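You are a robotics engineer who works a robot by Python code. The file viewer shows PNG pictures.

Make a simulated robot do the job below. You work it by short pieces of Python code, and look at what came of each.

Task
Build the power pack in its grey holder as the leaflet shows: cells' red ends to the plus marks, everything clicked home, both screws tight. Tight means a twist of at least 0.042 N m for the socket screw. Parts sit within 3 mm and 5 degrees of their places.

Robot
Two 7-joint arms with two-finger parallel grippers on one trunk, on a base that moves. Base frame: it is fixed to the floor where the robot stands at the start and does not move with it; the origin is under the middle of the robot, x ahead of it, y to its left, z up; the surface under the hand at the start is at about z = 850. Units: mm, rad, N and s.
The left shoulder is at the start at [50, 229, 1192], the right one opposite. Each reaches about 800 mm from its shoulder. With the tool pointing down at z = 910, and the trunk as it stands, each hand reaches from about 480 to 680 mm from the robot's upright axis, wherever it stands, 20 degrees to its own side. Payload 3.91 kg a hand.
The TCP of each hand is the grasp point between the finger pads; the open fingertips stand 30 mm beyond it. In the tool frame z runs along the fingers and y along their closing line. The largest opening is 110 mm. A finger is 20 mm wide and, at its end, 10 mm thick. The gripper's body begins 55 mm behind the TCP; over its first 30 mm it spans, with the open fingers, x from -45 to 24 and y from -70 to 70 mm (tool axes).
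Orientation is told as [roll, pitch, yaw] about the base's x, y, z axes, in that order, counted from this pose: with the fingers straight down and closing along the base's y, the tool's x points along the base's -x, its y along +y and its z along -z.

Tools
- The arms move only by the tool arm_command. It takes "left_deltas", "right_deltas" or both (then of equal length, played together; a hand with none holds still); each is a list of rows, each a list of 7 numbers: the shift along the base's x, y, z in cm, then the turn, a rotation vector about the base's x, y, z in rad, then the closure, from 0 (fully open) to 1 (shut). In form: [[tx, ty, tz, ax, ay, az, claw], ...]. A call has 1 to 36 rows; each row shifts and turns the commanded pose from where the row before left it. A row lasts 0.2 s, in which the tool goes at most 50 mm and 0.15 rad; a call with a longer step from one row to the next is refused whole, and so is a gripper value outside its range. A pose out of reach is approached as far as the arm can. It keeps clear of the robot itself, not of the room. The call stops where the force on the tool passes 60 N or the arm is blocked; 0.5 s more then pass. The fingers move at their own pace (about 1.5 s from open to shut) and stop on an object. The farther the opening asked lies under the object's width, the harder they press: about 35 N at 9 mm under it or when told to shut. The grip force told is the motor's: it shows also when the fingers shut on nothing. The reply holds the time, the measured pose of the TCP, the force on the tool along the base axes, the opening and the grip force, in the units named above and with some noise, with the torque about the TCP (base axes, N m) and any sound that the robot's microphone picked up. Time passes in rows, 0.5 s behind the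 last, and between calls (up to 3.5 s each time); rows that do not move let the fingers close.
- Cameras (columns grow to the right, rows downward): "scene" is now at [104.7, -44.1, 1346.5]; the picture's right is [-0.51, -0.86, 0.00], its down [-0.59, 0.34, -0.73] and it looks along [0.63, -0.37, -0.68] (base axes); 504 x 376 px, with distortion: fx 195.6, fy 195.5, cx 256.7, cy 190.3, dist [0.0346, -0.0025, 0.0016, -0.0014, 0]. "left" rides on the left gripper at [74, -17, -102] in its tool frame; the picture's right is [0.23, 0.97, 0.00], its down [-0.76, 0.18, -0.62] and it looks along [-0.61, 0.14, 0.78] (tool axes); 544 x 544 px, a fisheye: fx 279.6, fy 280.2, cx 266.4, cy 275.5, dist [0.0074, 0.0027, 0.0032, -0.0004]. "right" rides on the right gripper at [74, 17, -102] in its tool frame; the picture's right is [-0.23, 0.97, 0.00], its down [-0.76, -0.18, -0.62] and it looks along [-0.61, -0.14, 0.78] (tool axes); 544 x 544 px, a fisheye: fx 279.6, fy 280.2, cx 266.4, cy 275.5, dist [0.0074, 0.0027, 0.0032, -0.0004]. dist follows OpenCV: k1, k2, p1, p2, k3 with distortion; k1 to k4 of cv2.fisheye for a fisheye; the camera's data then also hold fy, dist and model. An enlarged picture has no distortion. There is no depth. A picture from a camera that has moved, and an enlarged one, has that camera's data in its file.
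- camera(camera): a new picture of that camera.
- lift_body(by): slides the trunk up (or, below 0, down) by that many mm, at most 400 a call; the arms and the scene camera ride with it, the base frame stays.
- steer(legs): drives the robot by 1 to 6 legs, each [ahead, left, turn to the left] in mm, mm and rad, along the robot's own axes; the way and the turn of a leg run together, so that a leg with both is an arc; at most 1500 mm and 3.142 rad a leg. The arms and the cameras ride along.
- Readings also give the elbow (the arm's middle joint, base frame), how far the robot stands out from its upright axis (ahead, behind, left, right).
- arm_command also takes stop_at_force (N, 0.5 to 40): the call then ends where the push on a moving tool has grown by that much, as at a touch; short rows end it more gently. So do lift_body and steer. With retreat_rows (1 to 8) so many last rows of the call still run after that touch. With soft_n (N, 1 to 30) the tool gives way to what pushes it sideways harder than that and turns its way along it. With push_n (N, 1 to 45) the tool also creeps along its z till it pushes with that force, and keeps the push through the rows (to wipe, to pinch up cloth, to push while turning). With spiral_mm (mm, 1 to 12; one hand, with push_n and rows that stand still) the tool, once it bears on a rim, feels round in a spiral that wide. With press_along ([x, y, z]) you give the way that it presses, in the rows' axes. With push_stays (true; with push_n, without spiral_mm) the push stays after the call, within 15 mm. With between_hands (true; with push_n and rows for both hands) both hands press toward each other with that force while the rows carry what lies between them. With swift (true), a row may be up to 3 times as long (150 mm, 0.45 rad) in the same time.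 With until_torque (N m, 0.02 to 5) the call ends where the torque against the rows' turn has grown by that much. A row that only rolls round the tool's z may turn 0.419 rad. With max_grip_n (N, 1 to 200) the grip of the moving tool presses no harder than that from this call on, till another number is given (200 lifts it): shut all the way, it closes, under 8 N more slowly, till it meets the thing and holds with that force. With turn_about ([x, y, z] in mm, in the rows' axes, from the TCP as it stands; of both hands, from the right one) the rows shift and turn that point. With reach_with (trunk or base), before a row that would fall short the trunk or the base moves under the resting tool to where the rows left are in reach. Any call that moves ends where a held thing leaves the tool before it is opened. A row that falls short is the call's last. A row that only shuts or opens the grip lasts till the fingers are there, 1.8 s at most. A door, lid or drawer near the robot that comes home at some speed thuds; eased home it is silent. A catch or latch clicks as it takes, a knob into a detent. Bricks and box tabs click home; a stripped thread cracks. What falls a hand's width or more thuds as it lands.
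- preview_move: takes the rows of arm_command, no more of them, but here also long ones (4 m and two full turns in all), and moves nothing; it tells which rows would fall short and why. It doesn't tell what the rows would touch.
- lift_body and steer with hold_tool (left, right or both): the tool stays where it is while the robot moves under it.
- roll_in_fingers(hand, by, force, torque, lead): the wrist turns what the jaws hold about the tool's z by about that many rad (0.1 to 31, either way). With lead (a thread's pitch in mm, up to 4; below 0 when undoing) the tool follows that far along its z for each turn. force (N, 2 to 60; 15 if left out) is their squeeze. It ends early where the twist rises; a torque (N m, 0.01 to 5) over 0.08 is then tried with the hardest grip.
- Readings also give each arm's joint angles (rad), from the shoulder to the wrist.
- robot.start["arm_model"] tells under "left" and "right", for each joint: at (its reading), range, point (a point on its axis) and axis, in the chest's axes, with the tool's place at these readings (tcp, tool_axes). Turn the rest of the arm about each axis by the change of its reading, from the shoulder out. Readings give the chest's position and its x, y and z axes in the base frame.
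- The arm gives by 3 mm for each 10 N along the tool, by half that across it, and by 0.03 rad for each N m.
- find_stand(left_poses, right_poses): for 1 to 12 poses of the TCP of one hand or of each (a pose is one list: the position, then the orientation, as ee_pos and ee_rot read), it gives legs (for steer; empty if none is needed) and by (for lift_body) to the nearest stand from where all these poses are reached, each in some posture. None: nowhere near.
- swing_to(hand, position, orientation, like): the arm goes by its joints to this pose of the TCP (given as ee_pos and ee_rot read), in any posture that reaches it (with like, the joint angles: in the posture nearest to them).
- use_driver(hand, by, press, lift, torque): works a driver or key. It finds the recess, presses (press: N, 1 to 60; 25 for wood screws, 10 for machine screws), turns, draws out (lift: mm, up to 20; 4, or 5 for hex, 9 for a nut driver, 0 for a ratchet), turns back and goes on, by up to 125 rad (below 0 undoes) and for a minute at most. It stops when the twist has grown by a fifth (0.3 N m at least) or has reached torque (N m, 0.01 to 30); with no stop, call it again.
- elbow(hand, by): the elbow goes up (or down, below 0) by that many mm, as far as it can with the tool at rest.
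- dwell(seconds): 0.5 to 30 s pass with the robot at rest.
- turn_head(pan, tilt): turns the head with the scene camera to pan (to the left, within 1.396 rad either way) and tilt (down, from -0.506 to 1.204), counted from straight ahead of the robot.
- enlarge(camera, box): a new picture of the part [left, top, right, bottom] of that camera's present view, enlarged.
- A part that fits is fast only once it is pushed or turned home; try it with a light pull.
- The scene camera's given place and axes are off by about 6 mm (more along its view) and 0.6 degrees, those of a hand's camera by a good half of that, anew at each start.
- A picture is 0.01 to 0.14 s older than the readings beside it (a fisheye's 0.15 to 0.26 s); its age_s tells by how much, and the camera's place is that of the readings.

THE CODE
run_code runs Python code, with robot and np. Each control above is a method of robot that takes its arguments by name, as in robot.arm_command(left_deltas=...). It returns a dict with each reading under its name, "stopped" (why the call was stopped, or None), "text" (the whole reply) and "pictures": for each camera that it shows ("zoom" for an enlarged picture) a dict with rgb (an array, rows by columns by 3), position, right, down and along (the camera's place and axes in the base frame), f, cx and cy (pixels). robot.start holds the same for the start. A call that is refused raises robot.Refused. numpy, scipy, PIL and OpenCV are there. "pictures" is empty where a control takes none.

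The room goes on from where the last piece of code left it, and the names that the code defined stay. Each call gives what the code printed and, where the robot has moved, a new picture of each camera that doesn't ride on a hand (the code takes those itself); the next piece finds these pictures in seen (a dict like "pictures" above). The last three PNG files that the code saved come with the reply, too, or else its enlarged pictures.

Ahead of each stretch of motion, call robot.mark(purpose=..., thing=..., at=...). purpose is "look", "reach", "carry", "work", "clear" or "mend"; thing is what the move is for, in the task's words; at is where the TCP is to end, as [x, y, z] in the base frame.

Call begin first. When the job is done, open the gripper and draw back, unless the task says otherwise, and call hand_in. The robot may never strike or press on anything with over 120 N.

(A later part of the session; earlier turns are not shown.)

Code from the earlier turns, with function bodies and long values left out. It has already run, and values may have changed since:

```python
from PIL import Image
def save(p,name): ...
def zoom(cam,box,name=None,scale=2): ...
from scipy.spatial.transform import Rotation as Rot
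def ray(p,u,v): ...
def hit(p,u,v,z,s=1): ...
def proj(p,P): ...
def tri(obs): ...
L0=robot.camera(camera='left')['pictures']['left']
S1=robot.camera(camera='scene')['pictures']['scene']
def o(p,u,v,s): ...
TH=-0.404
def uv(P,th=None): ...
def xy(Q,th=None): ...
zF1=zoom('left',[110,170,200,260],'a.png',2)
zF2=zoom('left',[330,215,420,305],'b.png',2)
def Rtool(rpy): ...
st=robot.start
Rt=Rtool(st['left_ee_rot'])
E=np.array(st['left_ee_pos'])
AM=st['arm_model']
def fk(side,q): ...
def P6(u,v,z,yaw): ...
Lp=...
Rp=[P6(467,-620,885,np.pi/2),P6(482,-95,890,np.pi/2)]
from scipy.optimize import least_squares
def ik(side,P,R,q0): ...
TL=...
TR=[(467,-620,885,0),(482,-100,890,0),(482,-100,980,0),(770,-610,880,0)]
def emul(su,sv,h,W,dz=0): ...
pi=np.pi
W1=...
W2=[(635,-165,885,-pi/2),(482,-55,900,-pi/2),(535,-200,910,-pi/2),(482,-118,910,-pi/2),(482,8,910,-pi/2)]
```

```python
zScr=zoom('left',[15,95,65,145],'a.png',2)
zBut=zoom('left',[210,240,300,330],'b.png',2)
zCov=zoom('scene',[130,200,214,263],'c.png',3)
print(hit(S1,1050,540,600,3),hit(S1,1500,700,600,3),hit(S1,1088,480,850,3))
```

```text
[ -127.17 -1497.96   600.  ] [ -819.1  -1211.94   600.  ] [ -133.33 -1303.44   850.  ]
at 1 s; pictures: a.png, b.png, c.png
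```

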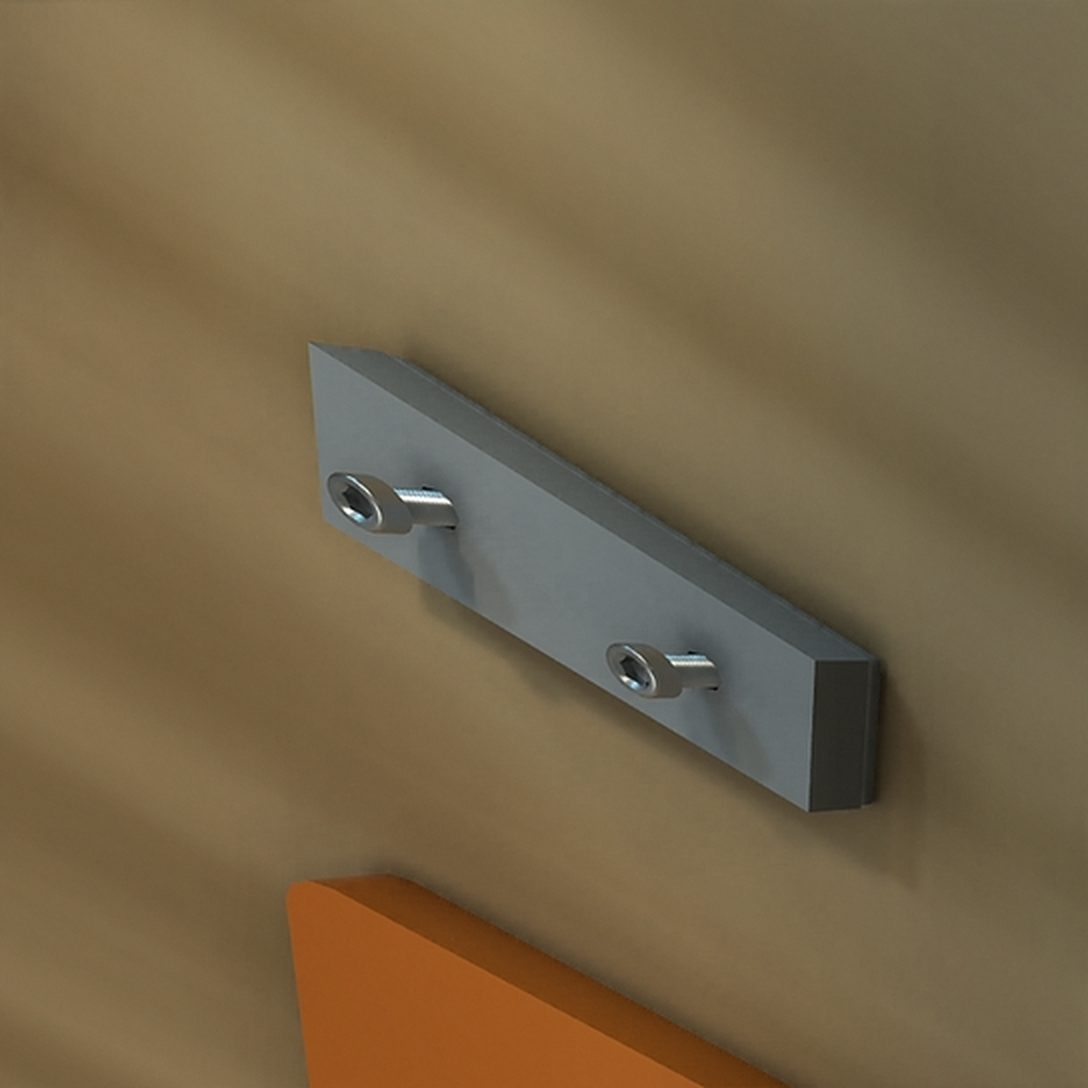

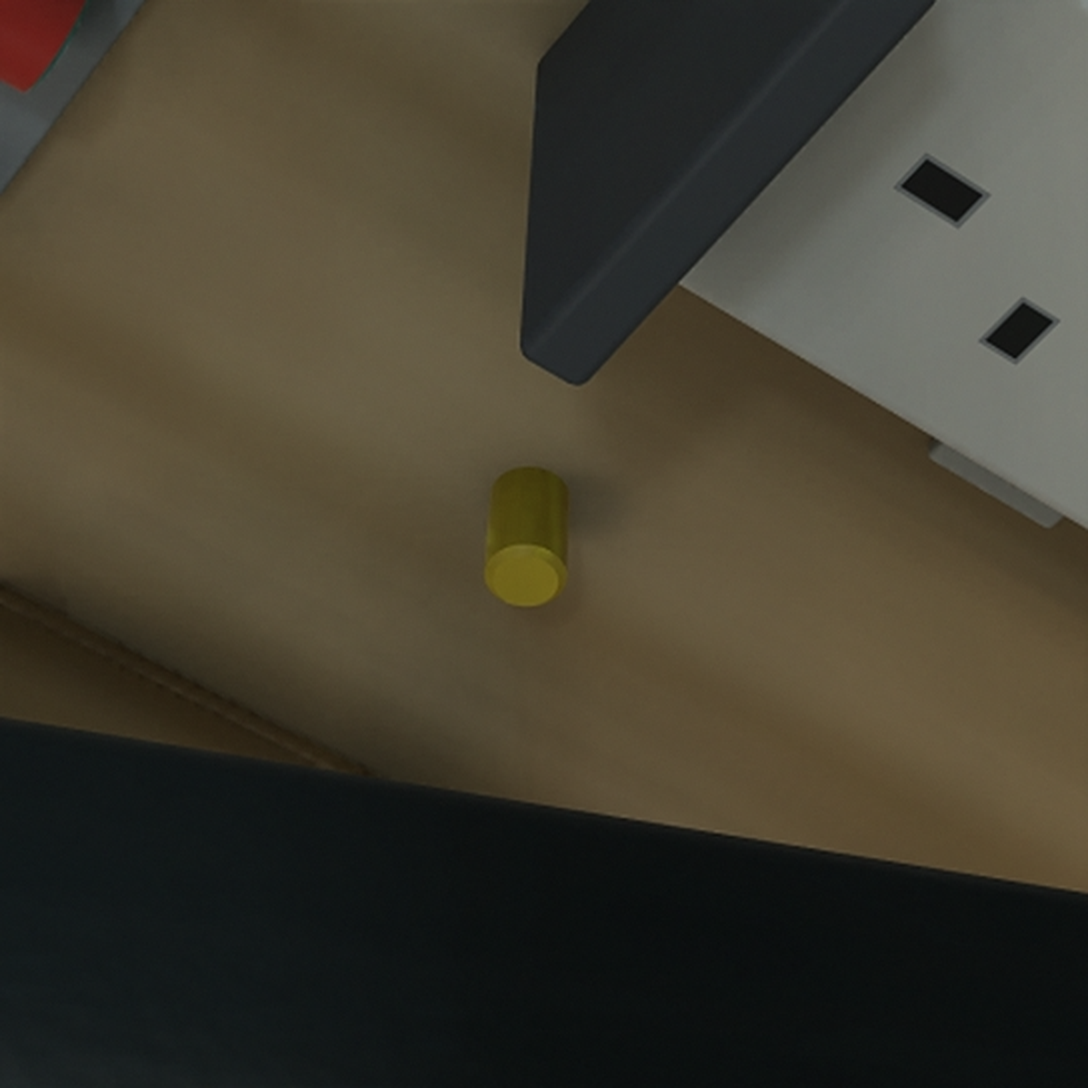

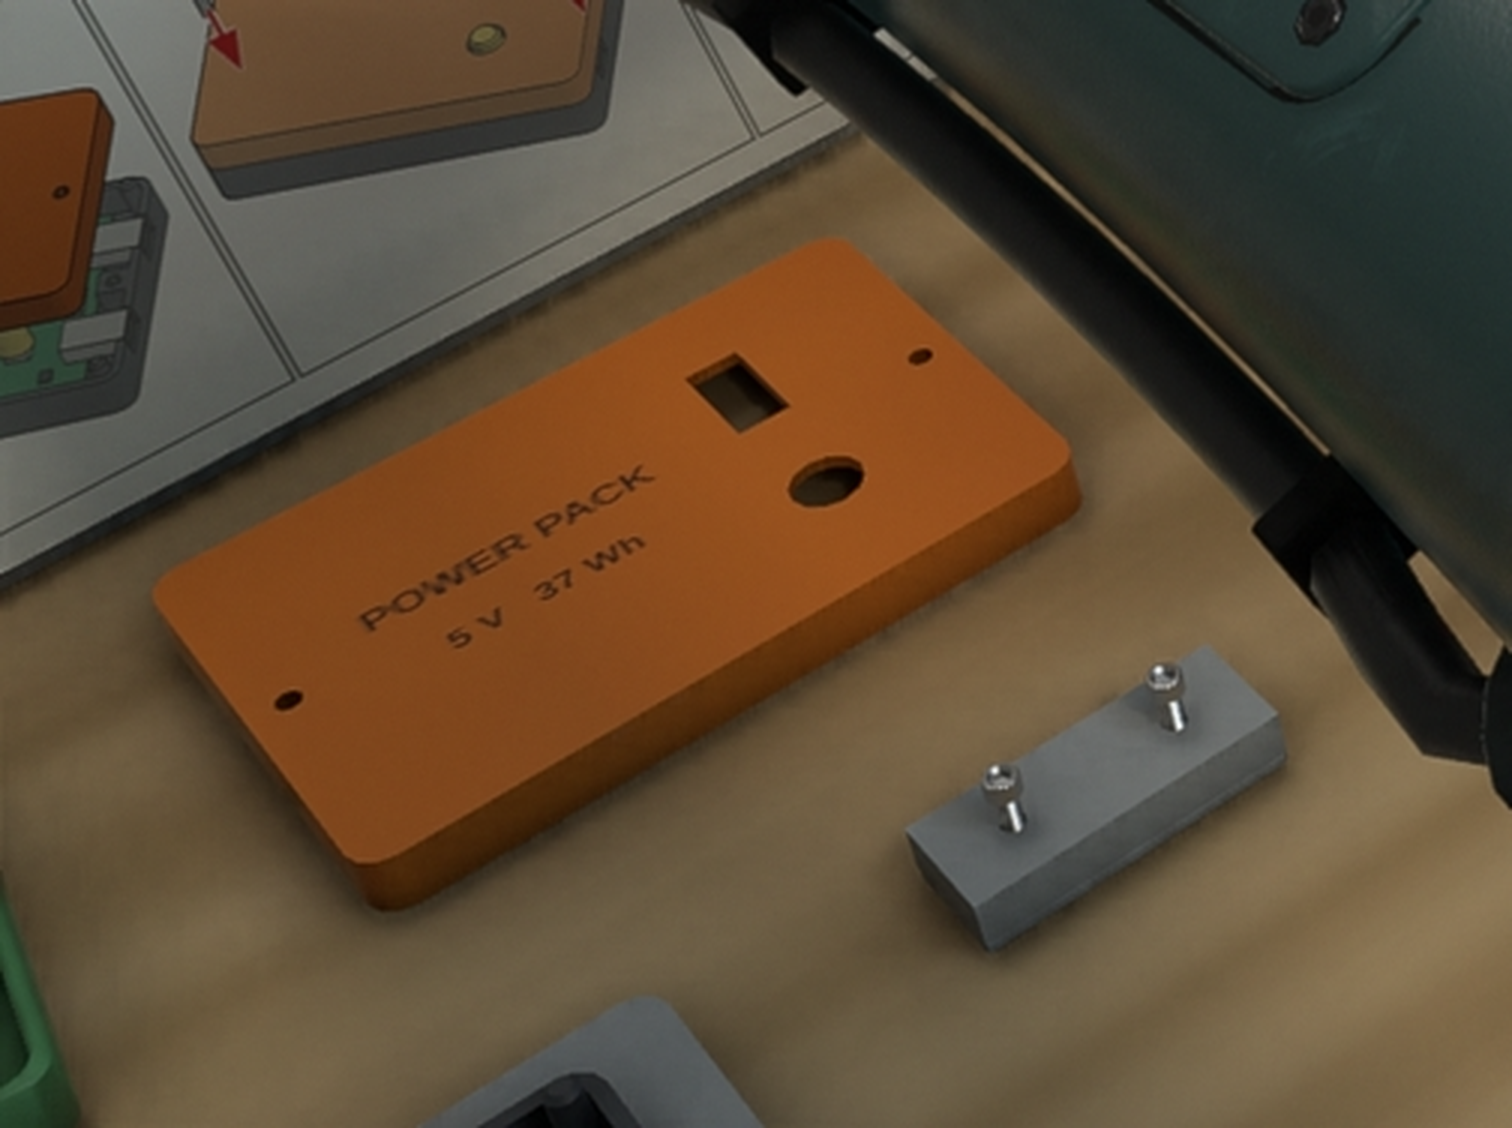

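```python
d=xy([70,-320,0])[:2]; th=TH-0.45
V=np.array([[np.sin(th)/th,-(1-np.cos(th))/th],[(1-np.cos(th))/th,np.sin(th)/th]]); al=np.linalg.solve(V,d); print(al)
end=np.r_[d,0]+xy(st['left_ee_pos'],th)
robot.mark(purpose='reach',thing='power pack parts',at=list(end))
r=robot.steer(legs=[[float(al[0]),float(al[1]),float(th)]]); print(r['stopped'])
robot.mark(purpose='look',thing='leaflet',at=list(r['left_ee_pos']))
r=robot.turn_head(pan=0.6,tilt=0.65); print(r['text']); last=r
S2=robot.camera(camera='scene')['pictures']['scene']; Image.fromarray(S2['rgb']).resize((1512,1128),Image.LANCZOS).save('scene.png')
L1=robot.camera(camera='left')['pictures']['left']; Image.fromarray(L1['rgb']).resize((1088,1088),Image.LANCZOS).save('left.png')
Rt1=Rtool(r['left_ee_rot']);print(Rt1.T@(L1['position']-r['left_ee_pos']));print((Rt1.T@np.stack([L1['right'],L1['down'],L1['along']],1)).round(4).tolist())
```

```text
[  79.74 -328.19]
None
time_s: 7.2
left_ee_pos: [160.2, -673.1, 1126.5]
left_ee_rot: [-0.001, 0.0, -0.859]
left_ft_force: [-0.1, -0.2, 0.7]
left_wrist_torque: [-0.02, -0.02, 0.02]
left_grip_width: 110.0
left_grasp_force: 0.0
left_joint angles: [1.738, 0.052, -1.37, 1.464, 1.719, -1.794, 1.445]
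left_elbow: [342.4, -439.7, 1248.4]
right_ee_pos: [-388.1, -816.7, 1092.6]
right_ee_rot: [0.0, -0.001, -0.861]
right_ft_force: [0.9, -0.3, -1.2]
right_wrist_torque: [0.0, -0.04, 0.01]
right_grip_width: 110.1
right_grasp_force: 0.1
right_joint angles: [1.543, 0.321, 1.255, 1.965, 1.468, 1.88, 0.845]
right_elbow: [-103.2, -800.6, 1187.2]
trunk travel left (down, up): [-412.0, 91.0]
robot x, y, heading: [-63.0, -318.4, -0.863]
stands out: [457.0, 295.0, 295.0, 641.0]
chest position: [-61.8, -320.1, 1192.1]
chest axes: [[0.6524, -0.7578, 0.0], [0.7578, 0.6524, 0.0], [0.0, 0.0, 1.0]]
head pan, tilt: [0.6, 0.648]
[  74.23  -16.49 -101.18]
[[0.229, -0.7621, -0.6058], [0.9734, 0.1784, 0.1436], [-0.0014, -0.6225, 0.7826]]
at 7 s; pictures: scene, scene.png, left.png
```

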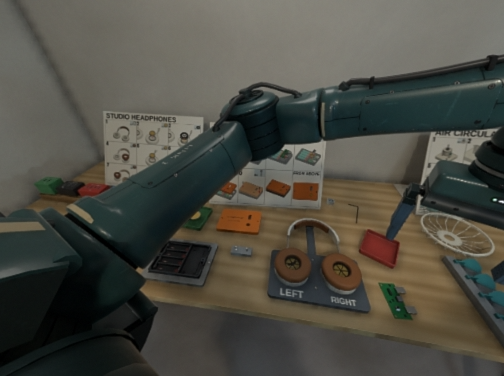

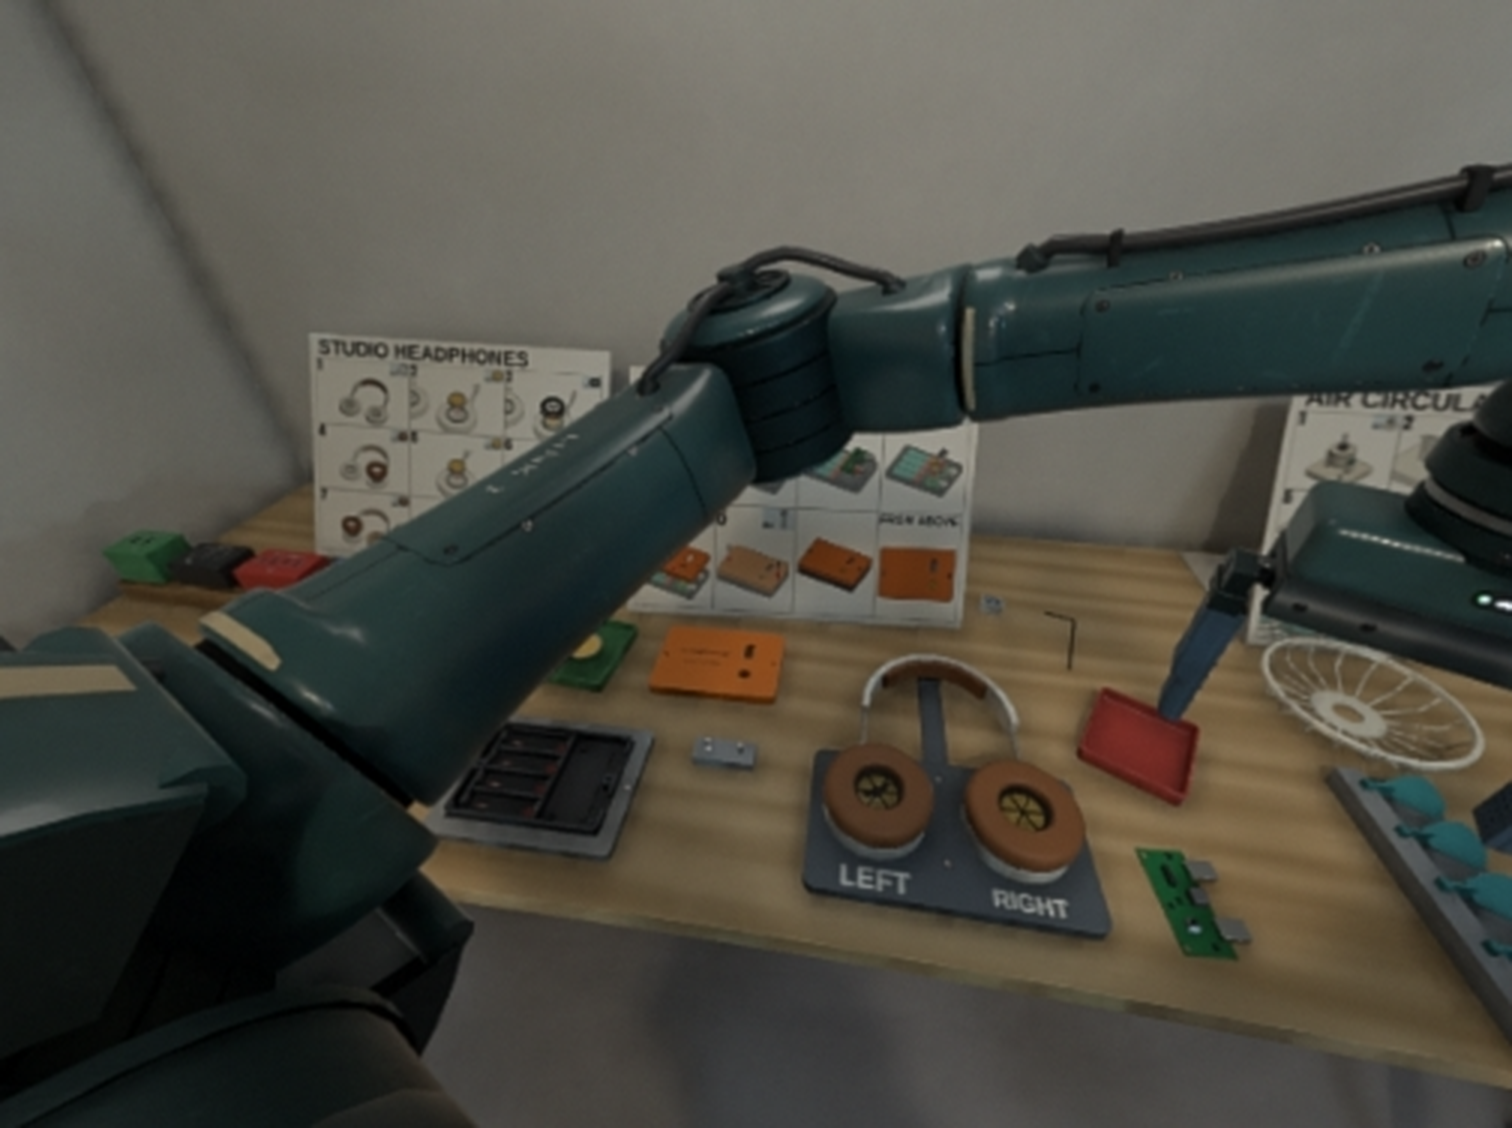

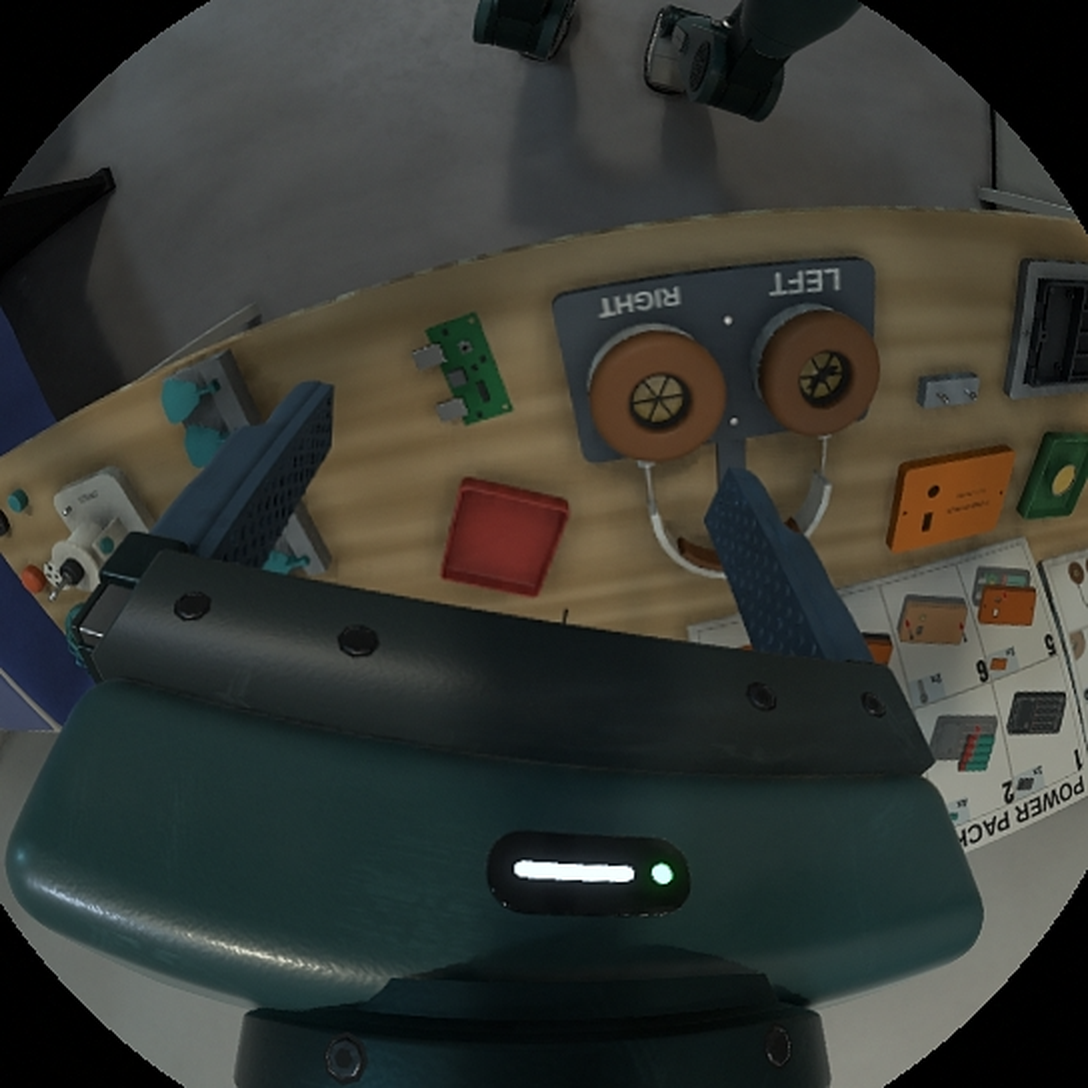

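```python
z4=zoom('scene',[255,130,339,193],'a.png',3)
z5=zoom('scene',[290,170,374,233],'b.png',3)
zBd=zoom('left',[185,140,275,230],'c.png',2)
```

```text
at 7 s; pictures: a.png, b.png, c.png
```

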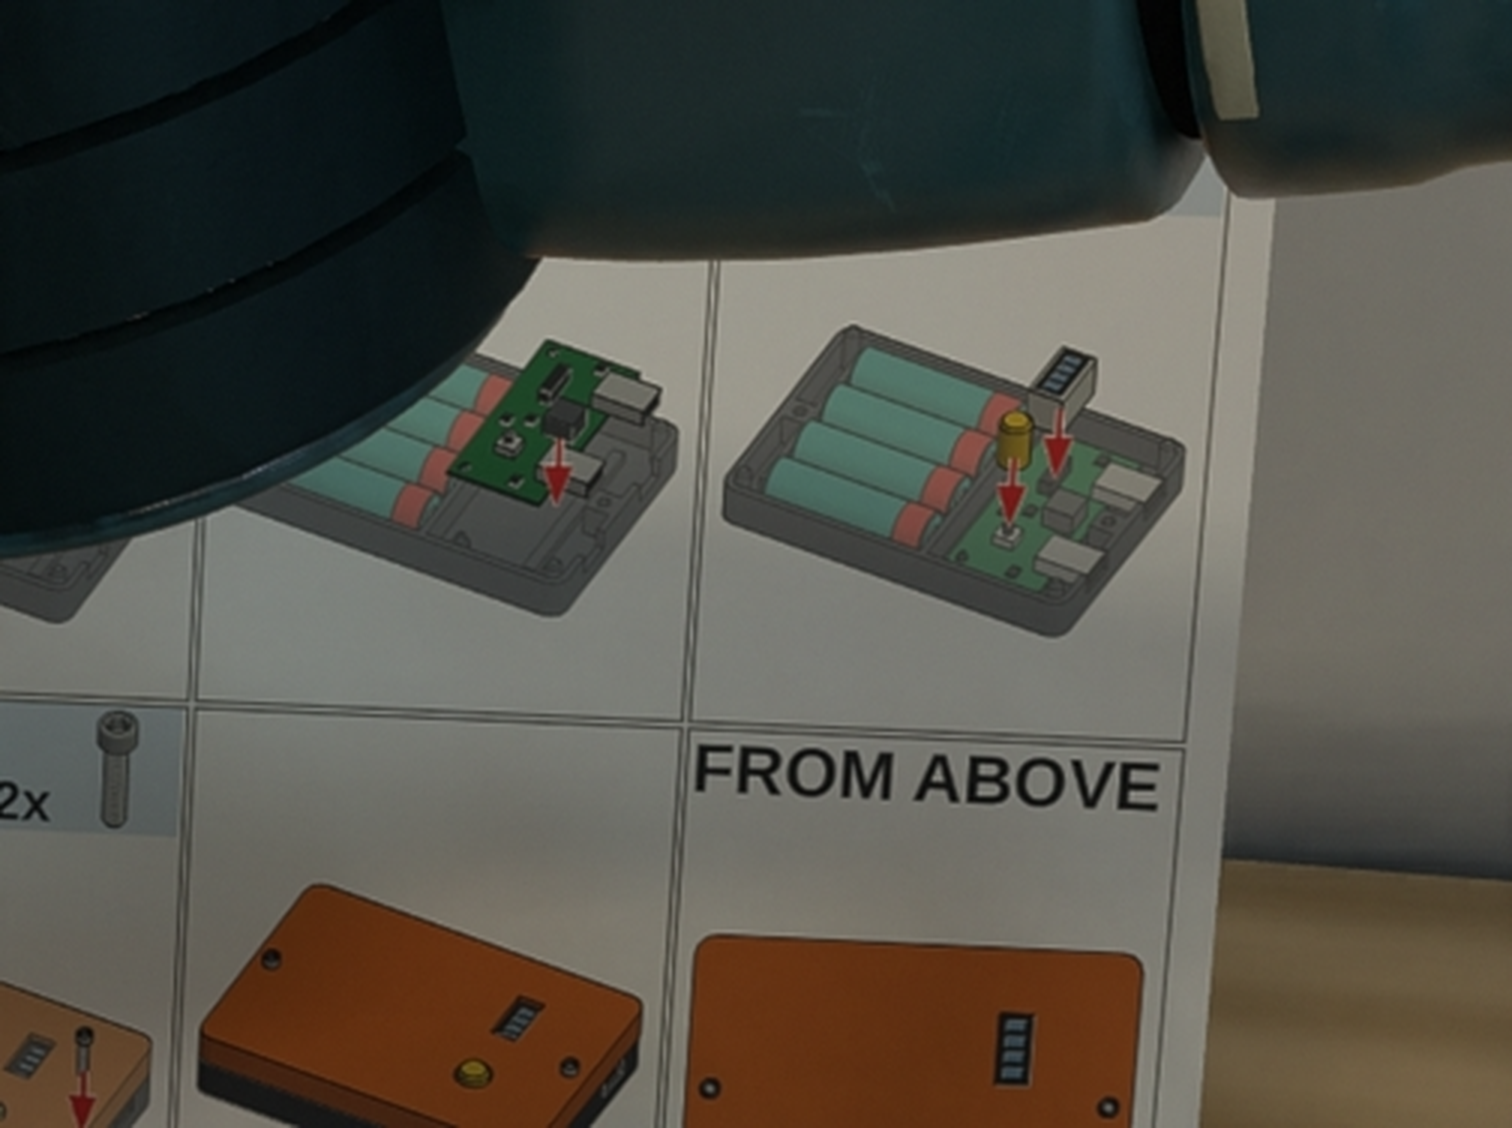

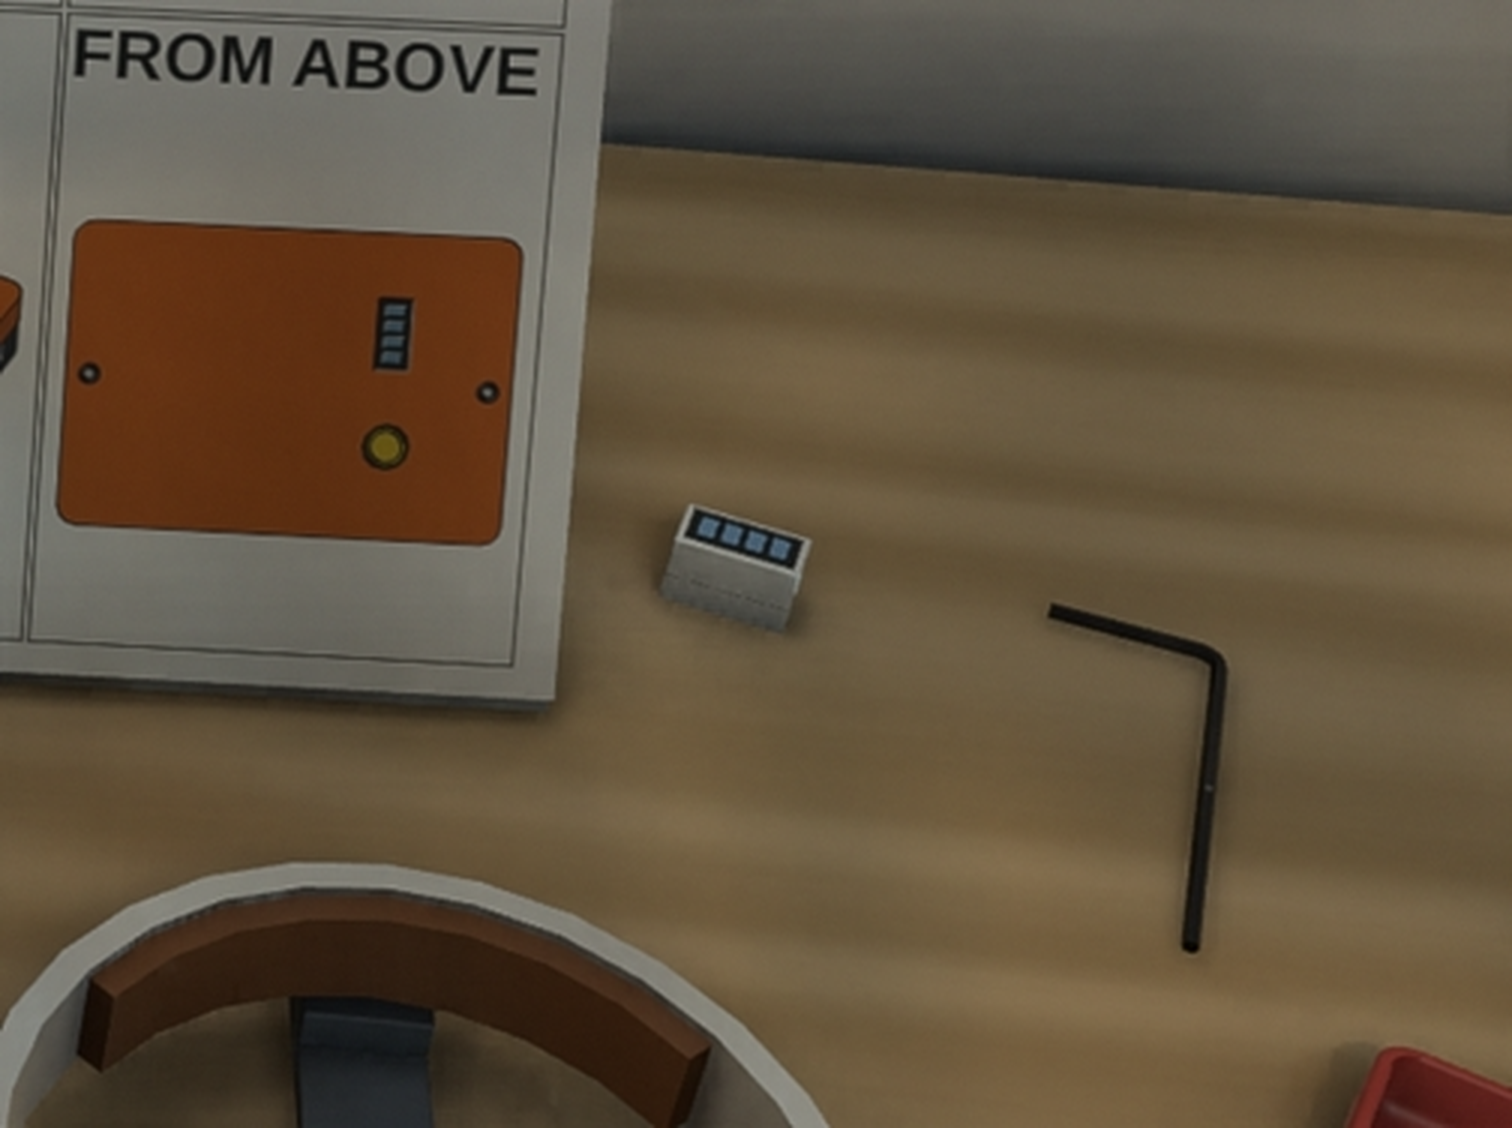

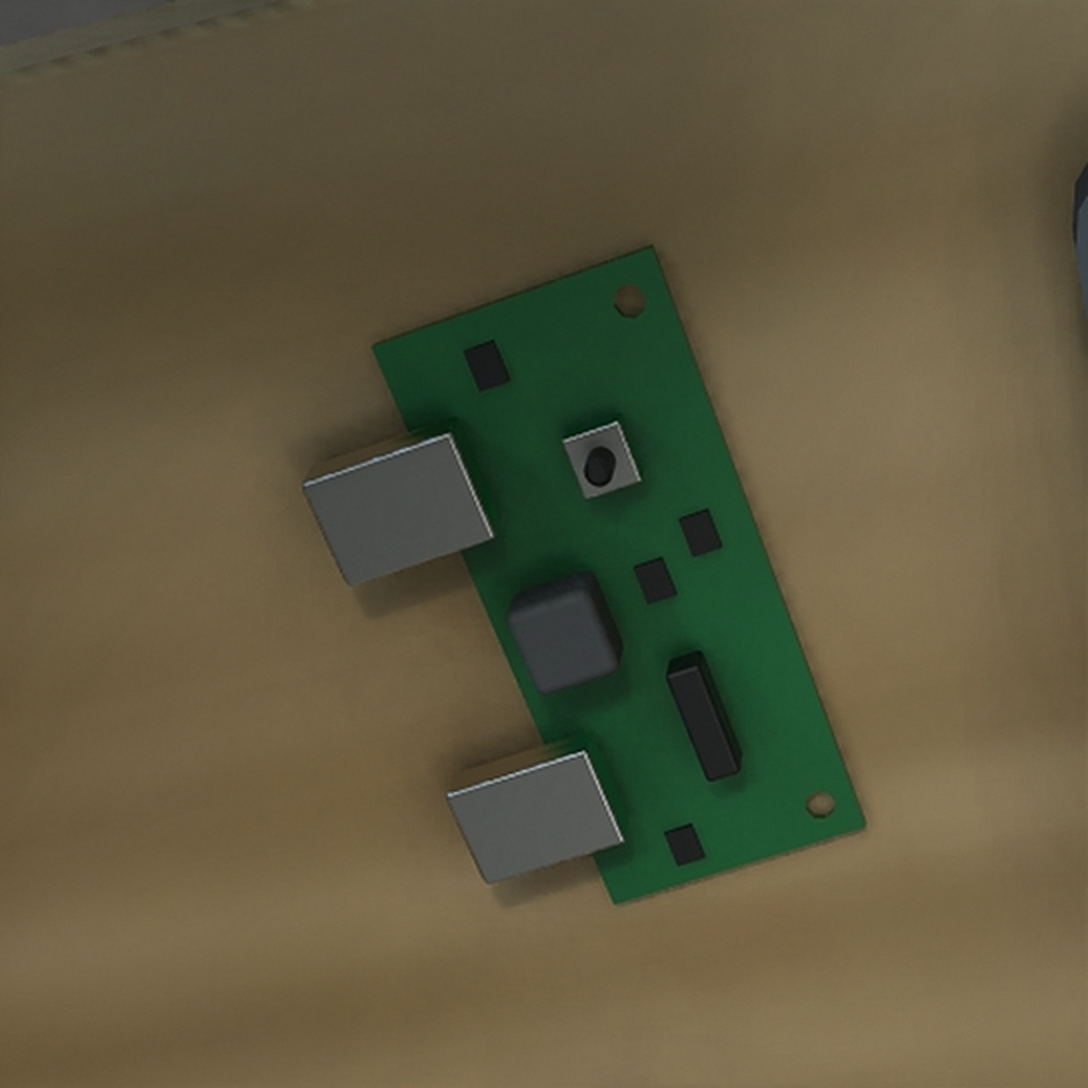

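```python
print(uv(hit(z5,735,600,850,3)),uv(hit(z5,553,708,850,3)))
zScr1=zoom('left',[450,170,505,225],'a.png',2)
zCov1=zoom('left',[435,210,515,290],'b.png',2)
LOG=[(st,L0),(last,L1)]
```

```text
[ 803.35 -521.31  850.  ] [ 762.01 -477.96  850.  ]
at 7 s; pictures: a.png, b.png
```

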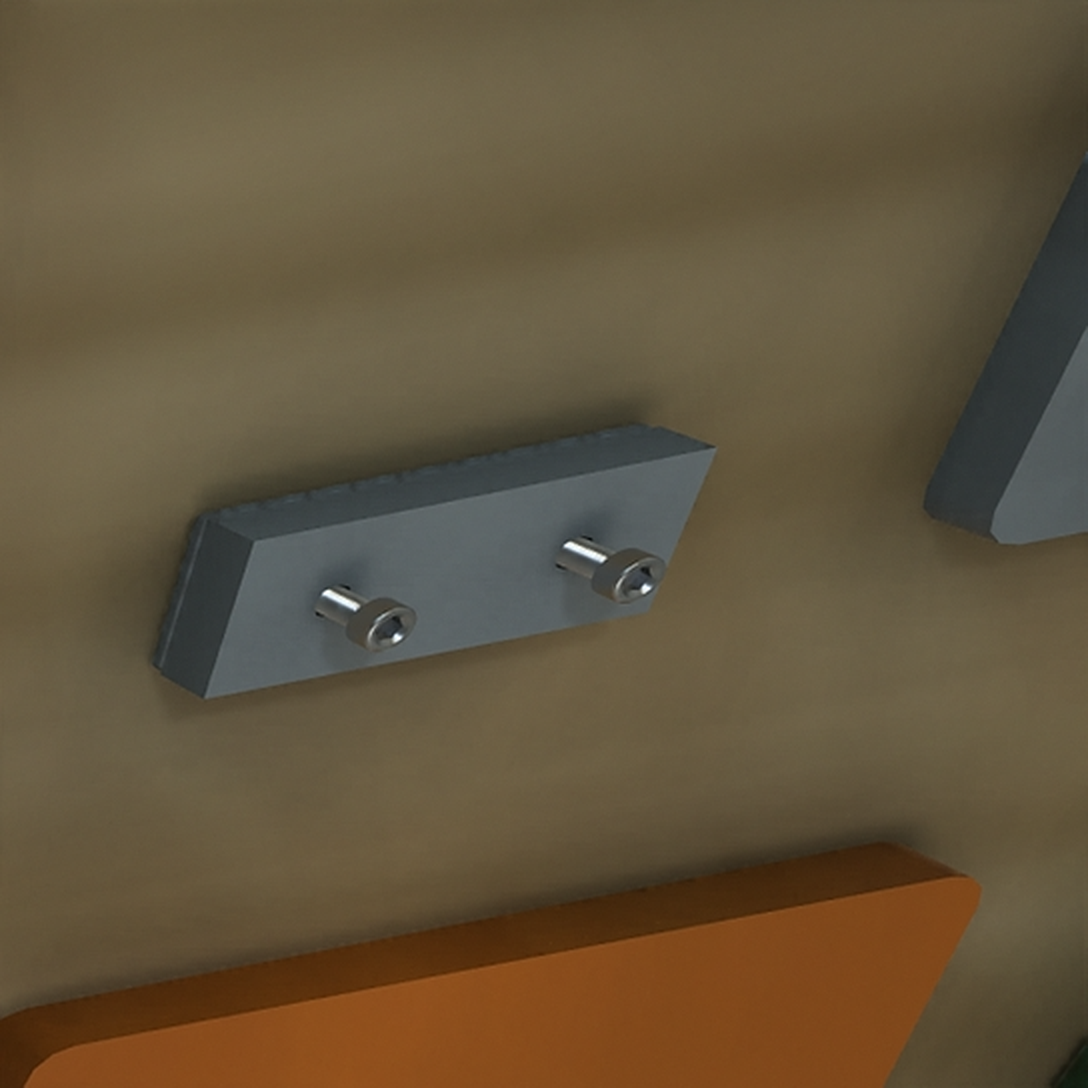

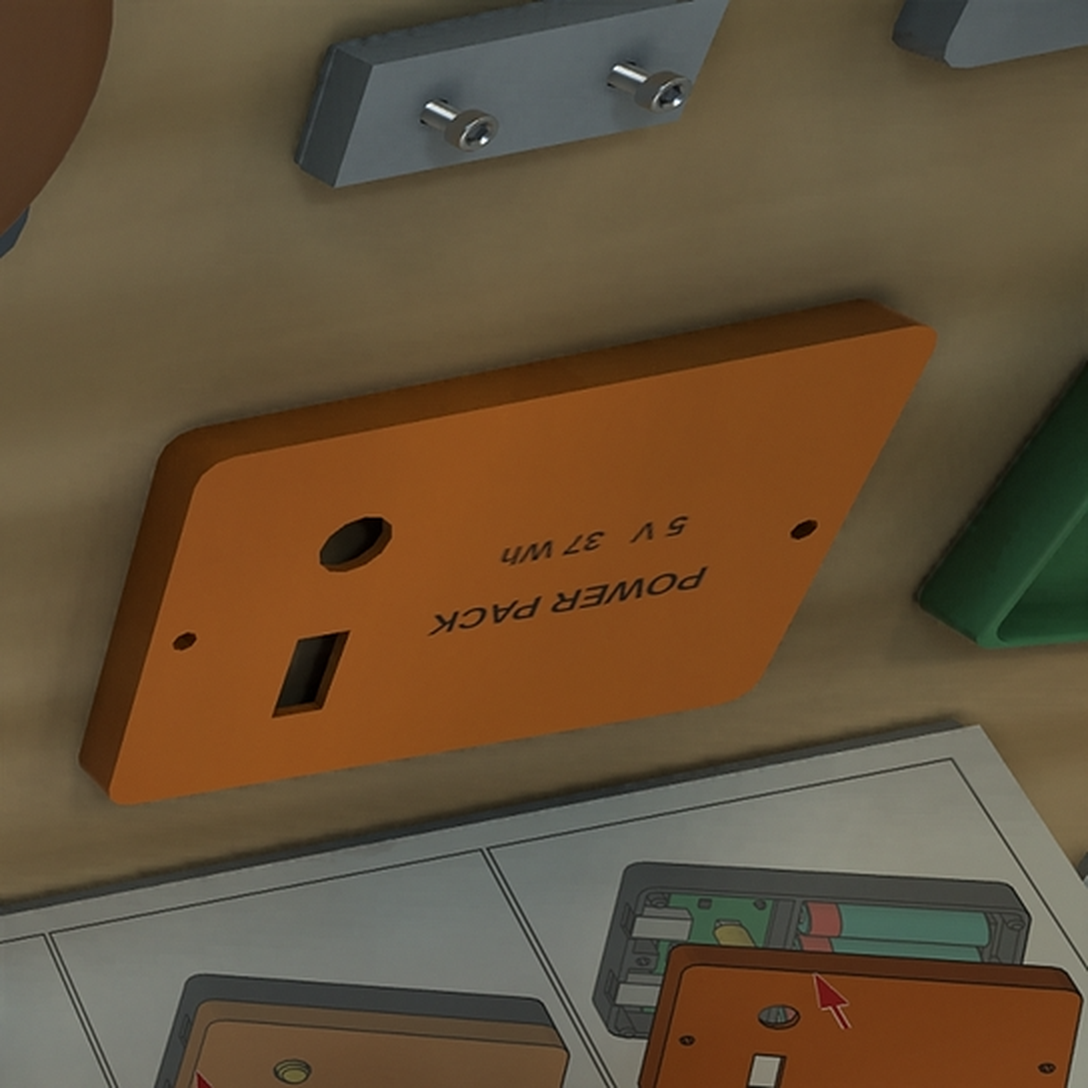

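```python
MOUNT=np.array([74,-17.1,-101.5])
RM=Rot.from_matrix(np.array([[0.2286,-0.7621,-0.6059],[0.9735,0.1784,0.143],[-0.001,-0.6224,0.7827]])).as_matrix()
def camR(p): return Rot.from_matrix(np.stack([p['right'],p['down'],p['along']],1)).as_matrix()
def toolpose(p):
    R=camR(p)@RM.T; return np.array(p['position'])-R@MOUNT,R
def now():
    p=robot.camera(camera='left')['pictures']['left']; P,R=toolpose(p)
    e=Rot.from_matrix(R@np.diag([-1,1,-1.])).as_euler('xyz'); return p,P,R,e
YAW=[-0.455]; GR=[110.]
def show(r,full=False):
    global last,PIC
    last=r; PIC,P,R,e=now(); LOG.append((r,PIC))
    y=e[2]-TH; y+=2*pi*np.round((YAW[0]-y)/(2*pi)); YAW[0]=y
    print('t',r['time_s'],'uvz',uv(P),'read',uv(r['left_ee_pos']),'rp',e[:2].round(4).tolist(),'yaw',round(y,4),'F',r['left_ft_force'],'T',r['left_wrist_torque'],'w',r['left_grip_width'],r['left_grasp_force'],'stop:',r['stopped'])
    known=set(st.keys())
    ex=[l for l in r['text'].split('\n') if l.split(':')[0] not in known]
    if ex: print('   ',ex)
    if full: print('    q',r['left_joint angles'],'elbow',uv(r['left_elbow']),'chest',r['chest position'])
def mkrows(W,w=None,speed=40,acc=14,rad=25,wspan=(0,1),rp=(0,0)):
    p,P,R,e=now(); y=e[2]-TH; y+=2*pi*np.round((YAW[0]-y)/(2*pi))
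    K=40/0.14
    Q=np.array([np.r_[uv(P),y]]+[list(x) for x in W],float); Q[:,3]*=K
    pts=[Q[0]]
    for i in range(1,len(Q)-1):
        a,b,c=Q[i-1],Q[i],Q[i+1]; la,lc=np.linalg.norm(a-b),np.linalg.norm(c-b)
        A=b+(a-b)/la*min(rad,la*.5);C=b+(c-b)/lc*min(rad,lc*.5)
        for t in np.linspace(0,1,9): pts.append((1-t)**2*A+2*t*(1-t)*b+t*t*C)
    pts.append(Q[-1]);pts=np.array(pts);d=np.diff(pts,axis=0)
    s=np.r_[0,np.cumsum(np.maximum(np.linalg.norm(d[:,:3],axis=1),abs(d[:,3]))+1e-9)]
    n=1
    while True:
        v=np.minimum(speed,np.minimum(np.arange(1,n+1),np.arange(n,0,-1))*acc)
        if v.sum()>=s[-1]: break
        n+=1
    ss=np.r_[0,np.cumsum(v)]/v.sum()*s[-1]
    X=np.stack([np.interp(ss,s,pts[:,k]) for k in range(4)],1)
    w0=GR[0]; w1=w0 if w is None else w; rows=[];Rp=R
    for i in range(1,n+1):
        f=i/n; Rn=Rtool([e[0]+(rp[0]-e[0])*f,e[1]+(rp[1]-e[1])*f,X[i,3]/K+TH])
        rv=Rot.from_matrix(Rn@Rp.T).as_rotvec();Rp=Rn
        wi=w1 if f>wspan[0] else w0
        rows.append([float(x) for x in np.r_[xy(X[i,:3]-X[i-1,:3])/10,rv,np.clip(1-wi/110,0,1)]])
    return rows,X[-1,3]/K,w1
def go(W,w=None,speed=40,acc=14,rad=25,wspan=(0,1),rp=(0,0),pre=[],post=[],full=False,**kw):
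    rows,y,w1=mkrows(W,w,speed,acc,rad,wspan,rp); rows=pre+rows+post
    r=robot.arm_command(left_deltas=rows,**kw); YAW[0]=y;GR[0]=110*(1-rows[-1][6]); show(r,full); return r
def still(w,n=1): return [[0,0,0,0,0,0,float(np.clip(1-w/110,0,1))]]*n
def mark(purpose,thing,q): robot.mark(purpose=purpose,thing=thing,at=[float(x) for x in xy(q[:3])])
def big(p,name,s=2): im=Image.fromarray(p['rgb']); im.resize((im.width*s,im.height*s),Image.LANCZOS).save(name)
T=(470,-30,1000,0)
print(robot.preview_move(left_deltas=mkrows([T],76)[0])['text'])
mark('reach','first cell',T); go([T],76,full=True); L2=PIC; big(L2,'left.png')
z6=zoom('scene',[245,115,335,182],'a.png',2)
```

```text
every row is in reach
t 10.8 uvz [ 469.79  -30.49 1002.48] read [ 469.52  -31.35 1001.9 ] rp [0.0016, -0.0007] yaw -0.0009 F [-0.6, -0.1, 0.3] T [0.01, -0.03, 0.02] w 75.8 0.1 stop: None
    ["left joints allow a turn about the tool's z of: [3.665, -2.094]"]
    q [1.478, 1.981, -1.504, 2.337, 1.585, -1.532, 0.812] elbow [ 249.94  173.19 1201.8 ] chest [-61.6, -320.1, 1192.3]
at 11 s; pictures: scene, left.png, a.png
```

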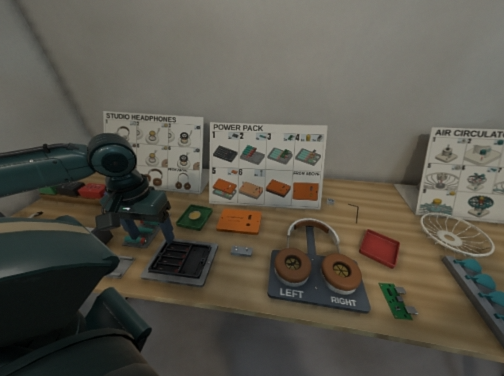

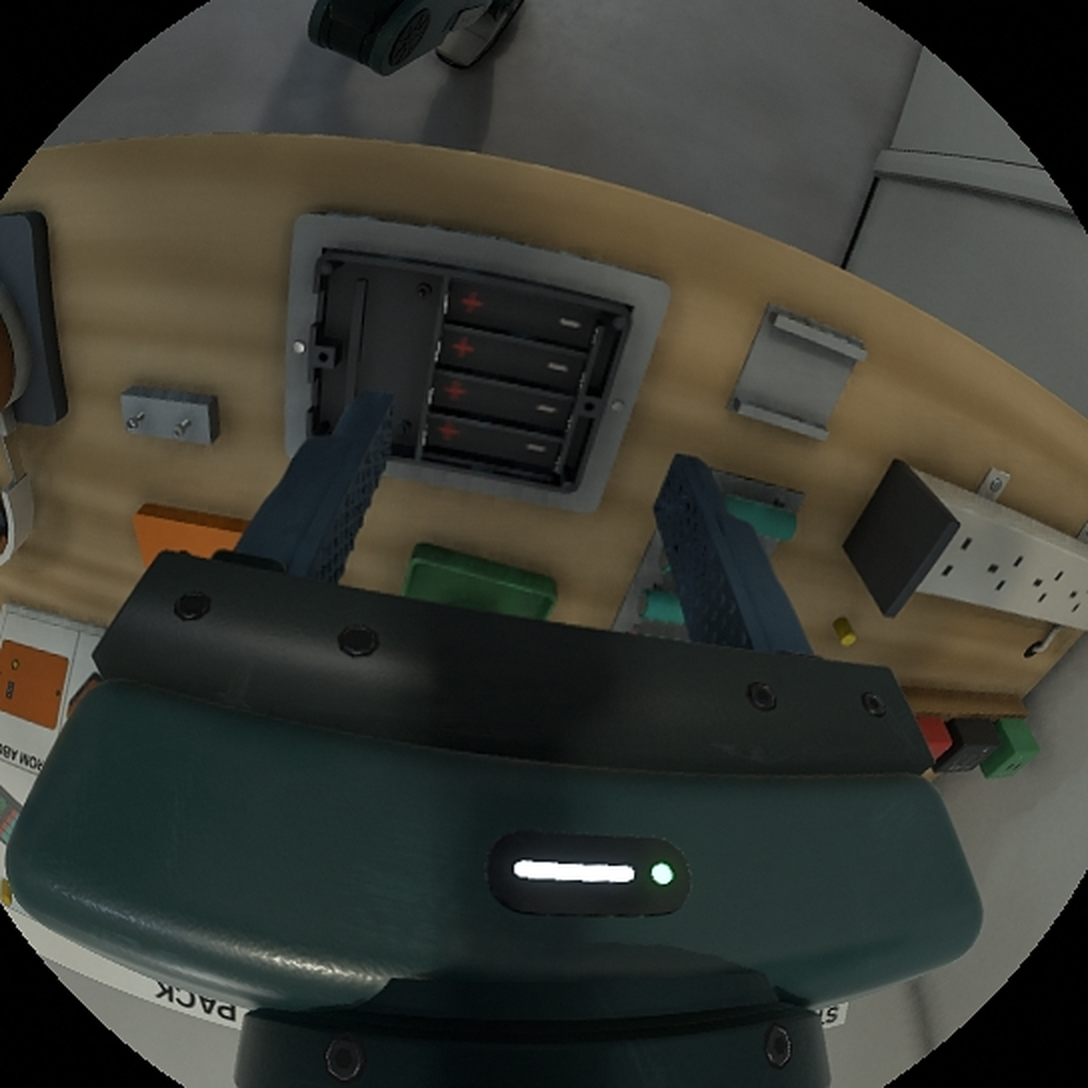

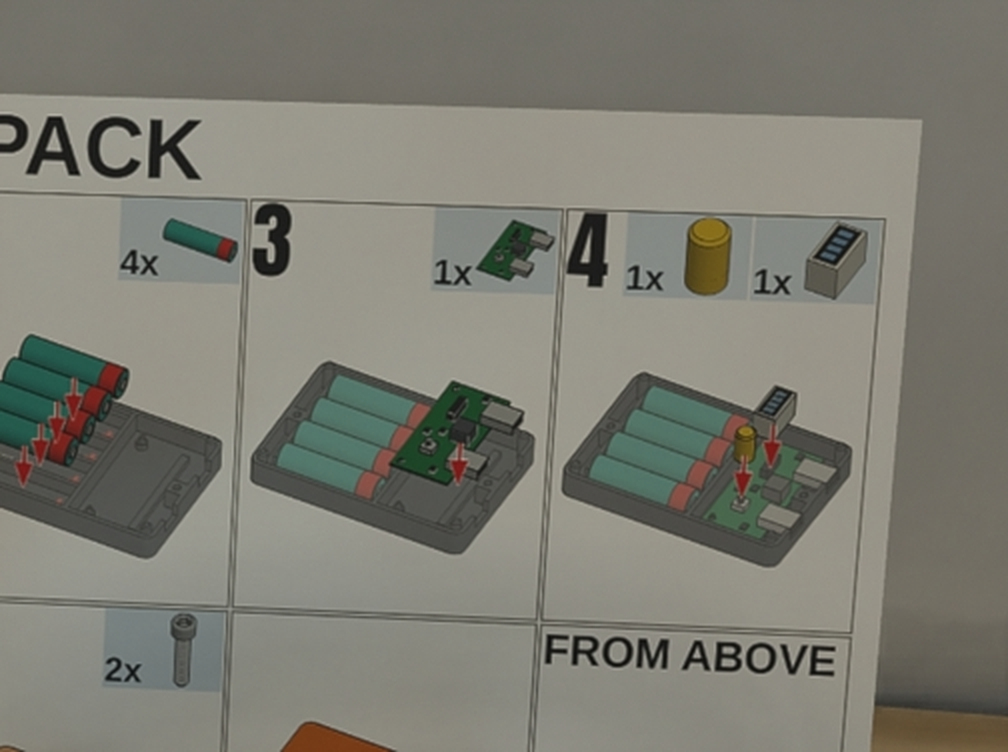

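```python
zC=zoom('left',[205,125,325,255],'a.png',2)
zD=zoom('left',[135,110,240,235],'b.png',2)
zE=zoom('left',[305,140,440,275],'c.png',2)
zScr2=zoom('left',[50,175,120,245]); zBut2=zoom('left',[380,260,470,350])
```

```text
at 11 s; pictures: a.png, b.png, c.png
```

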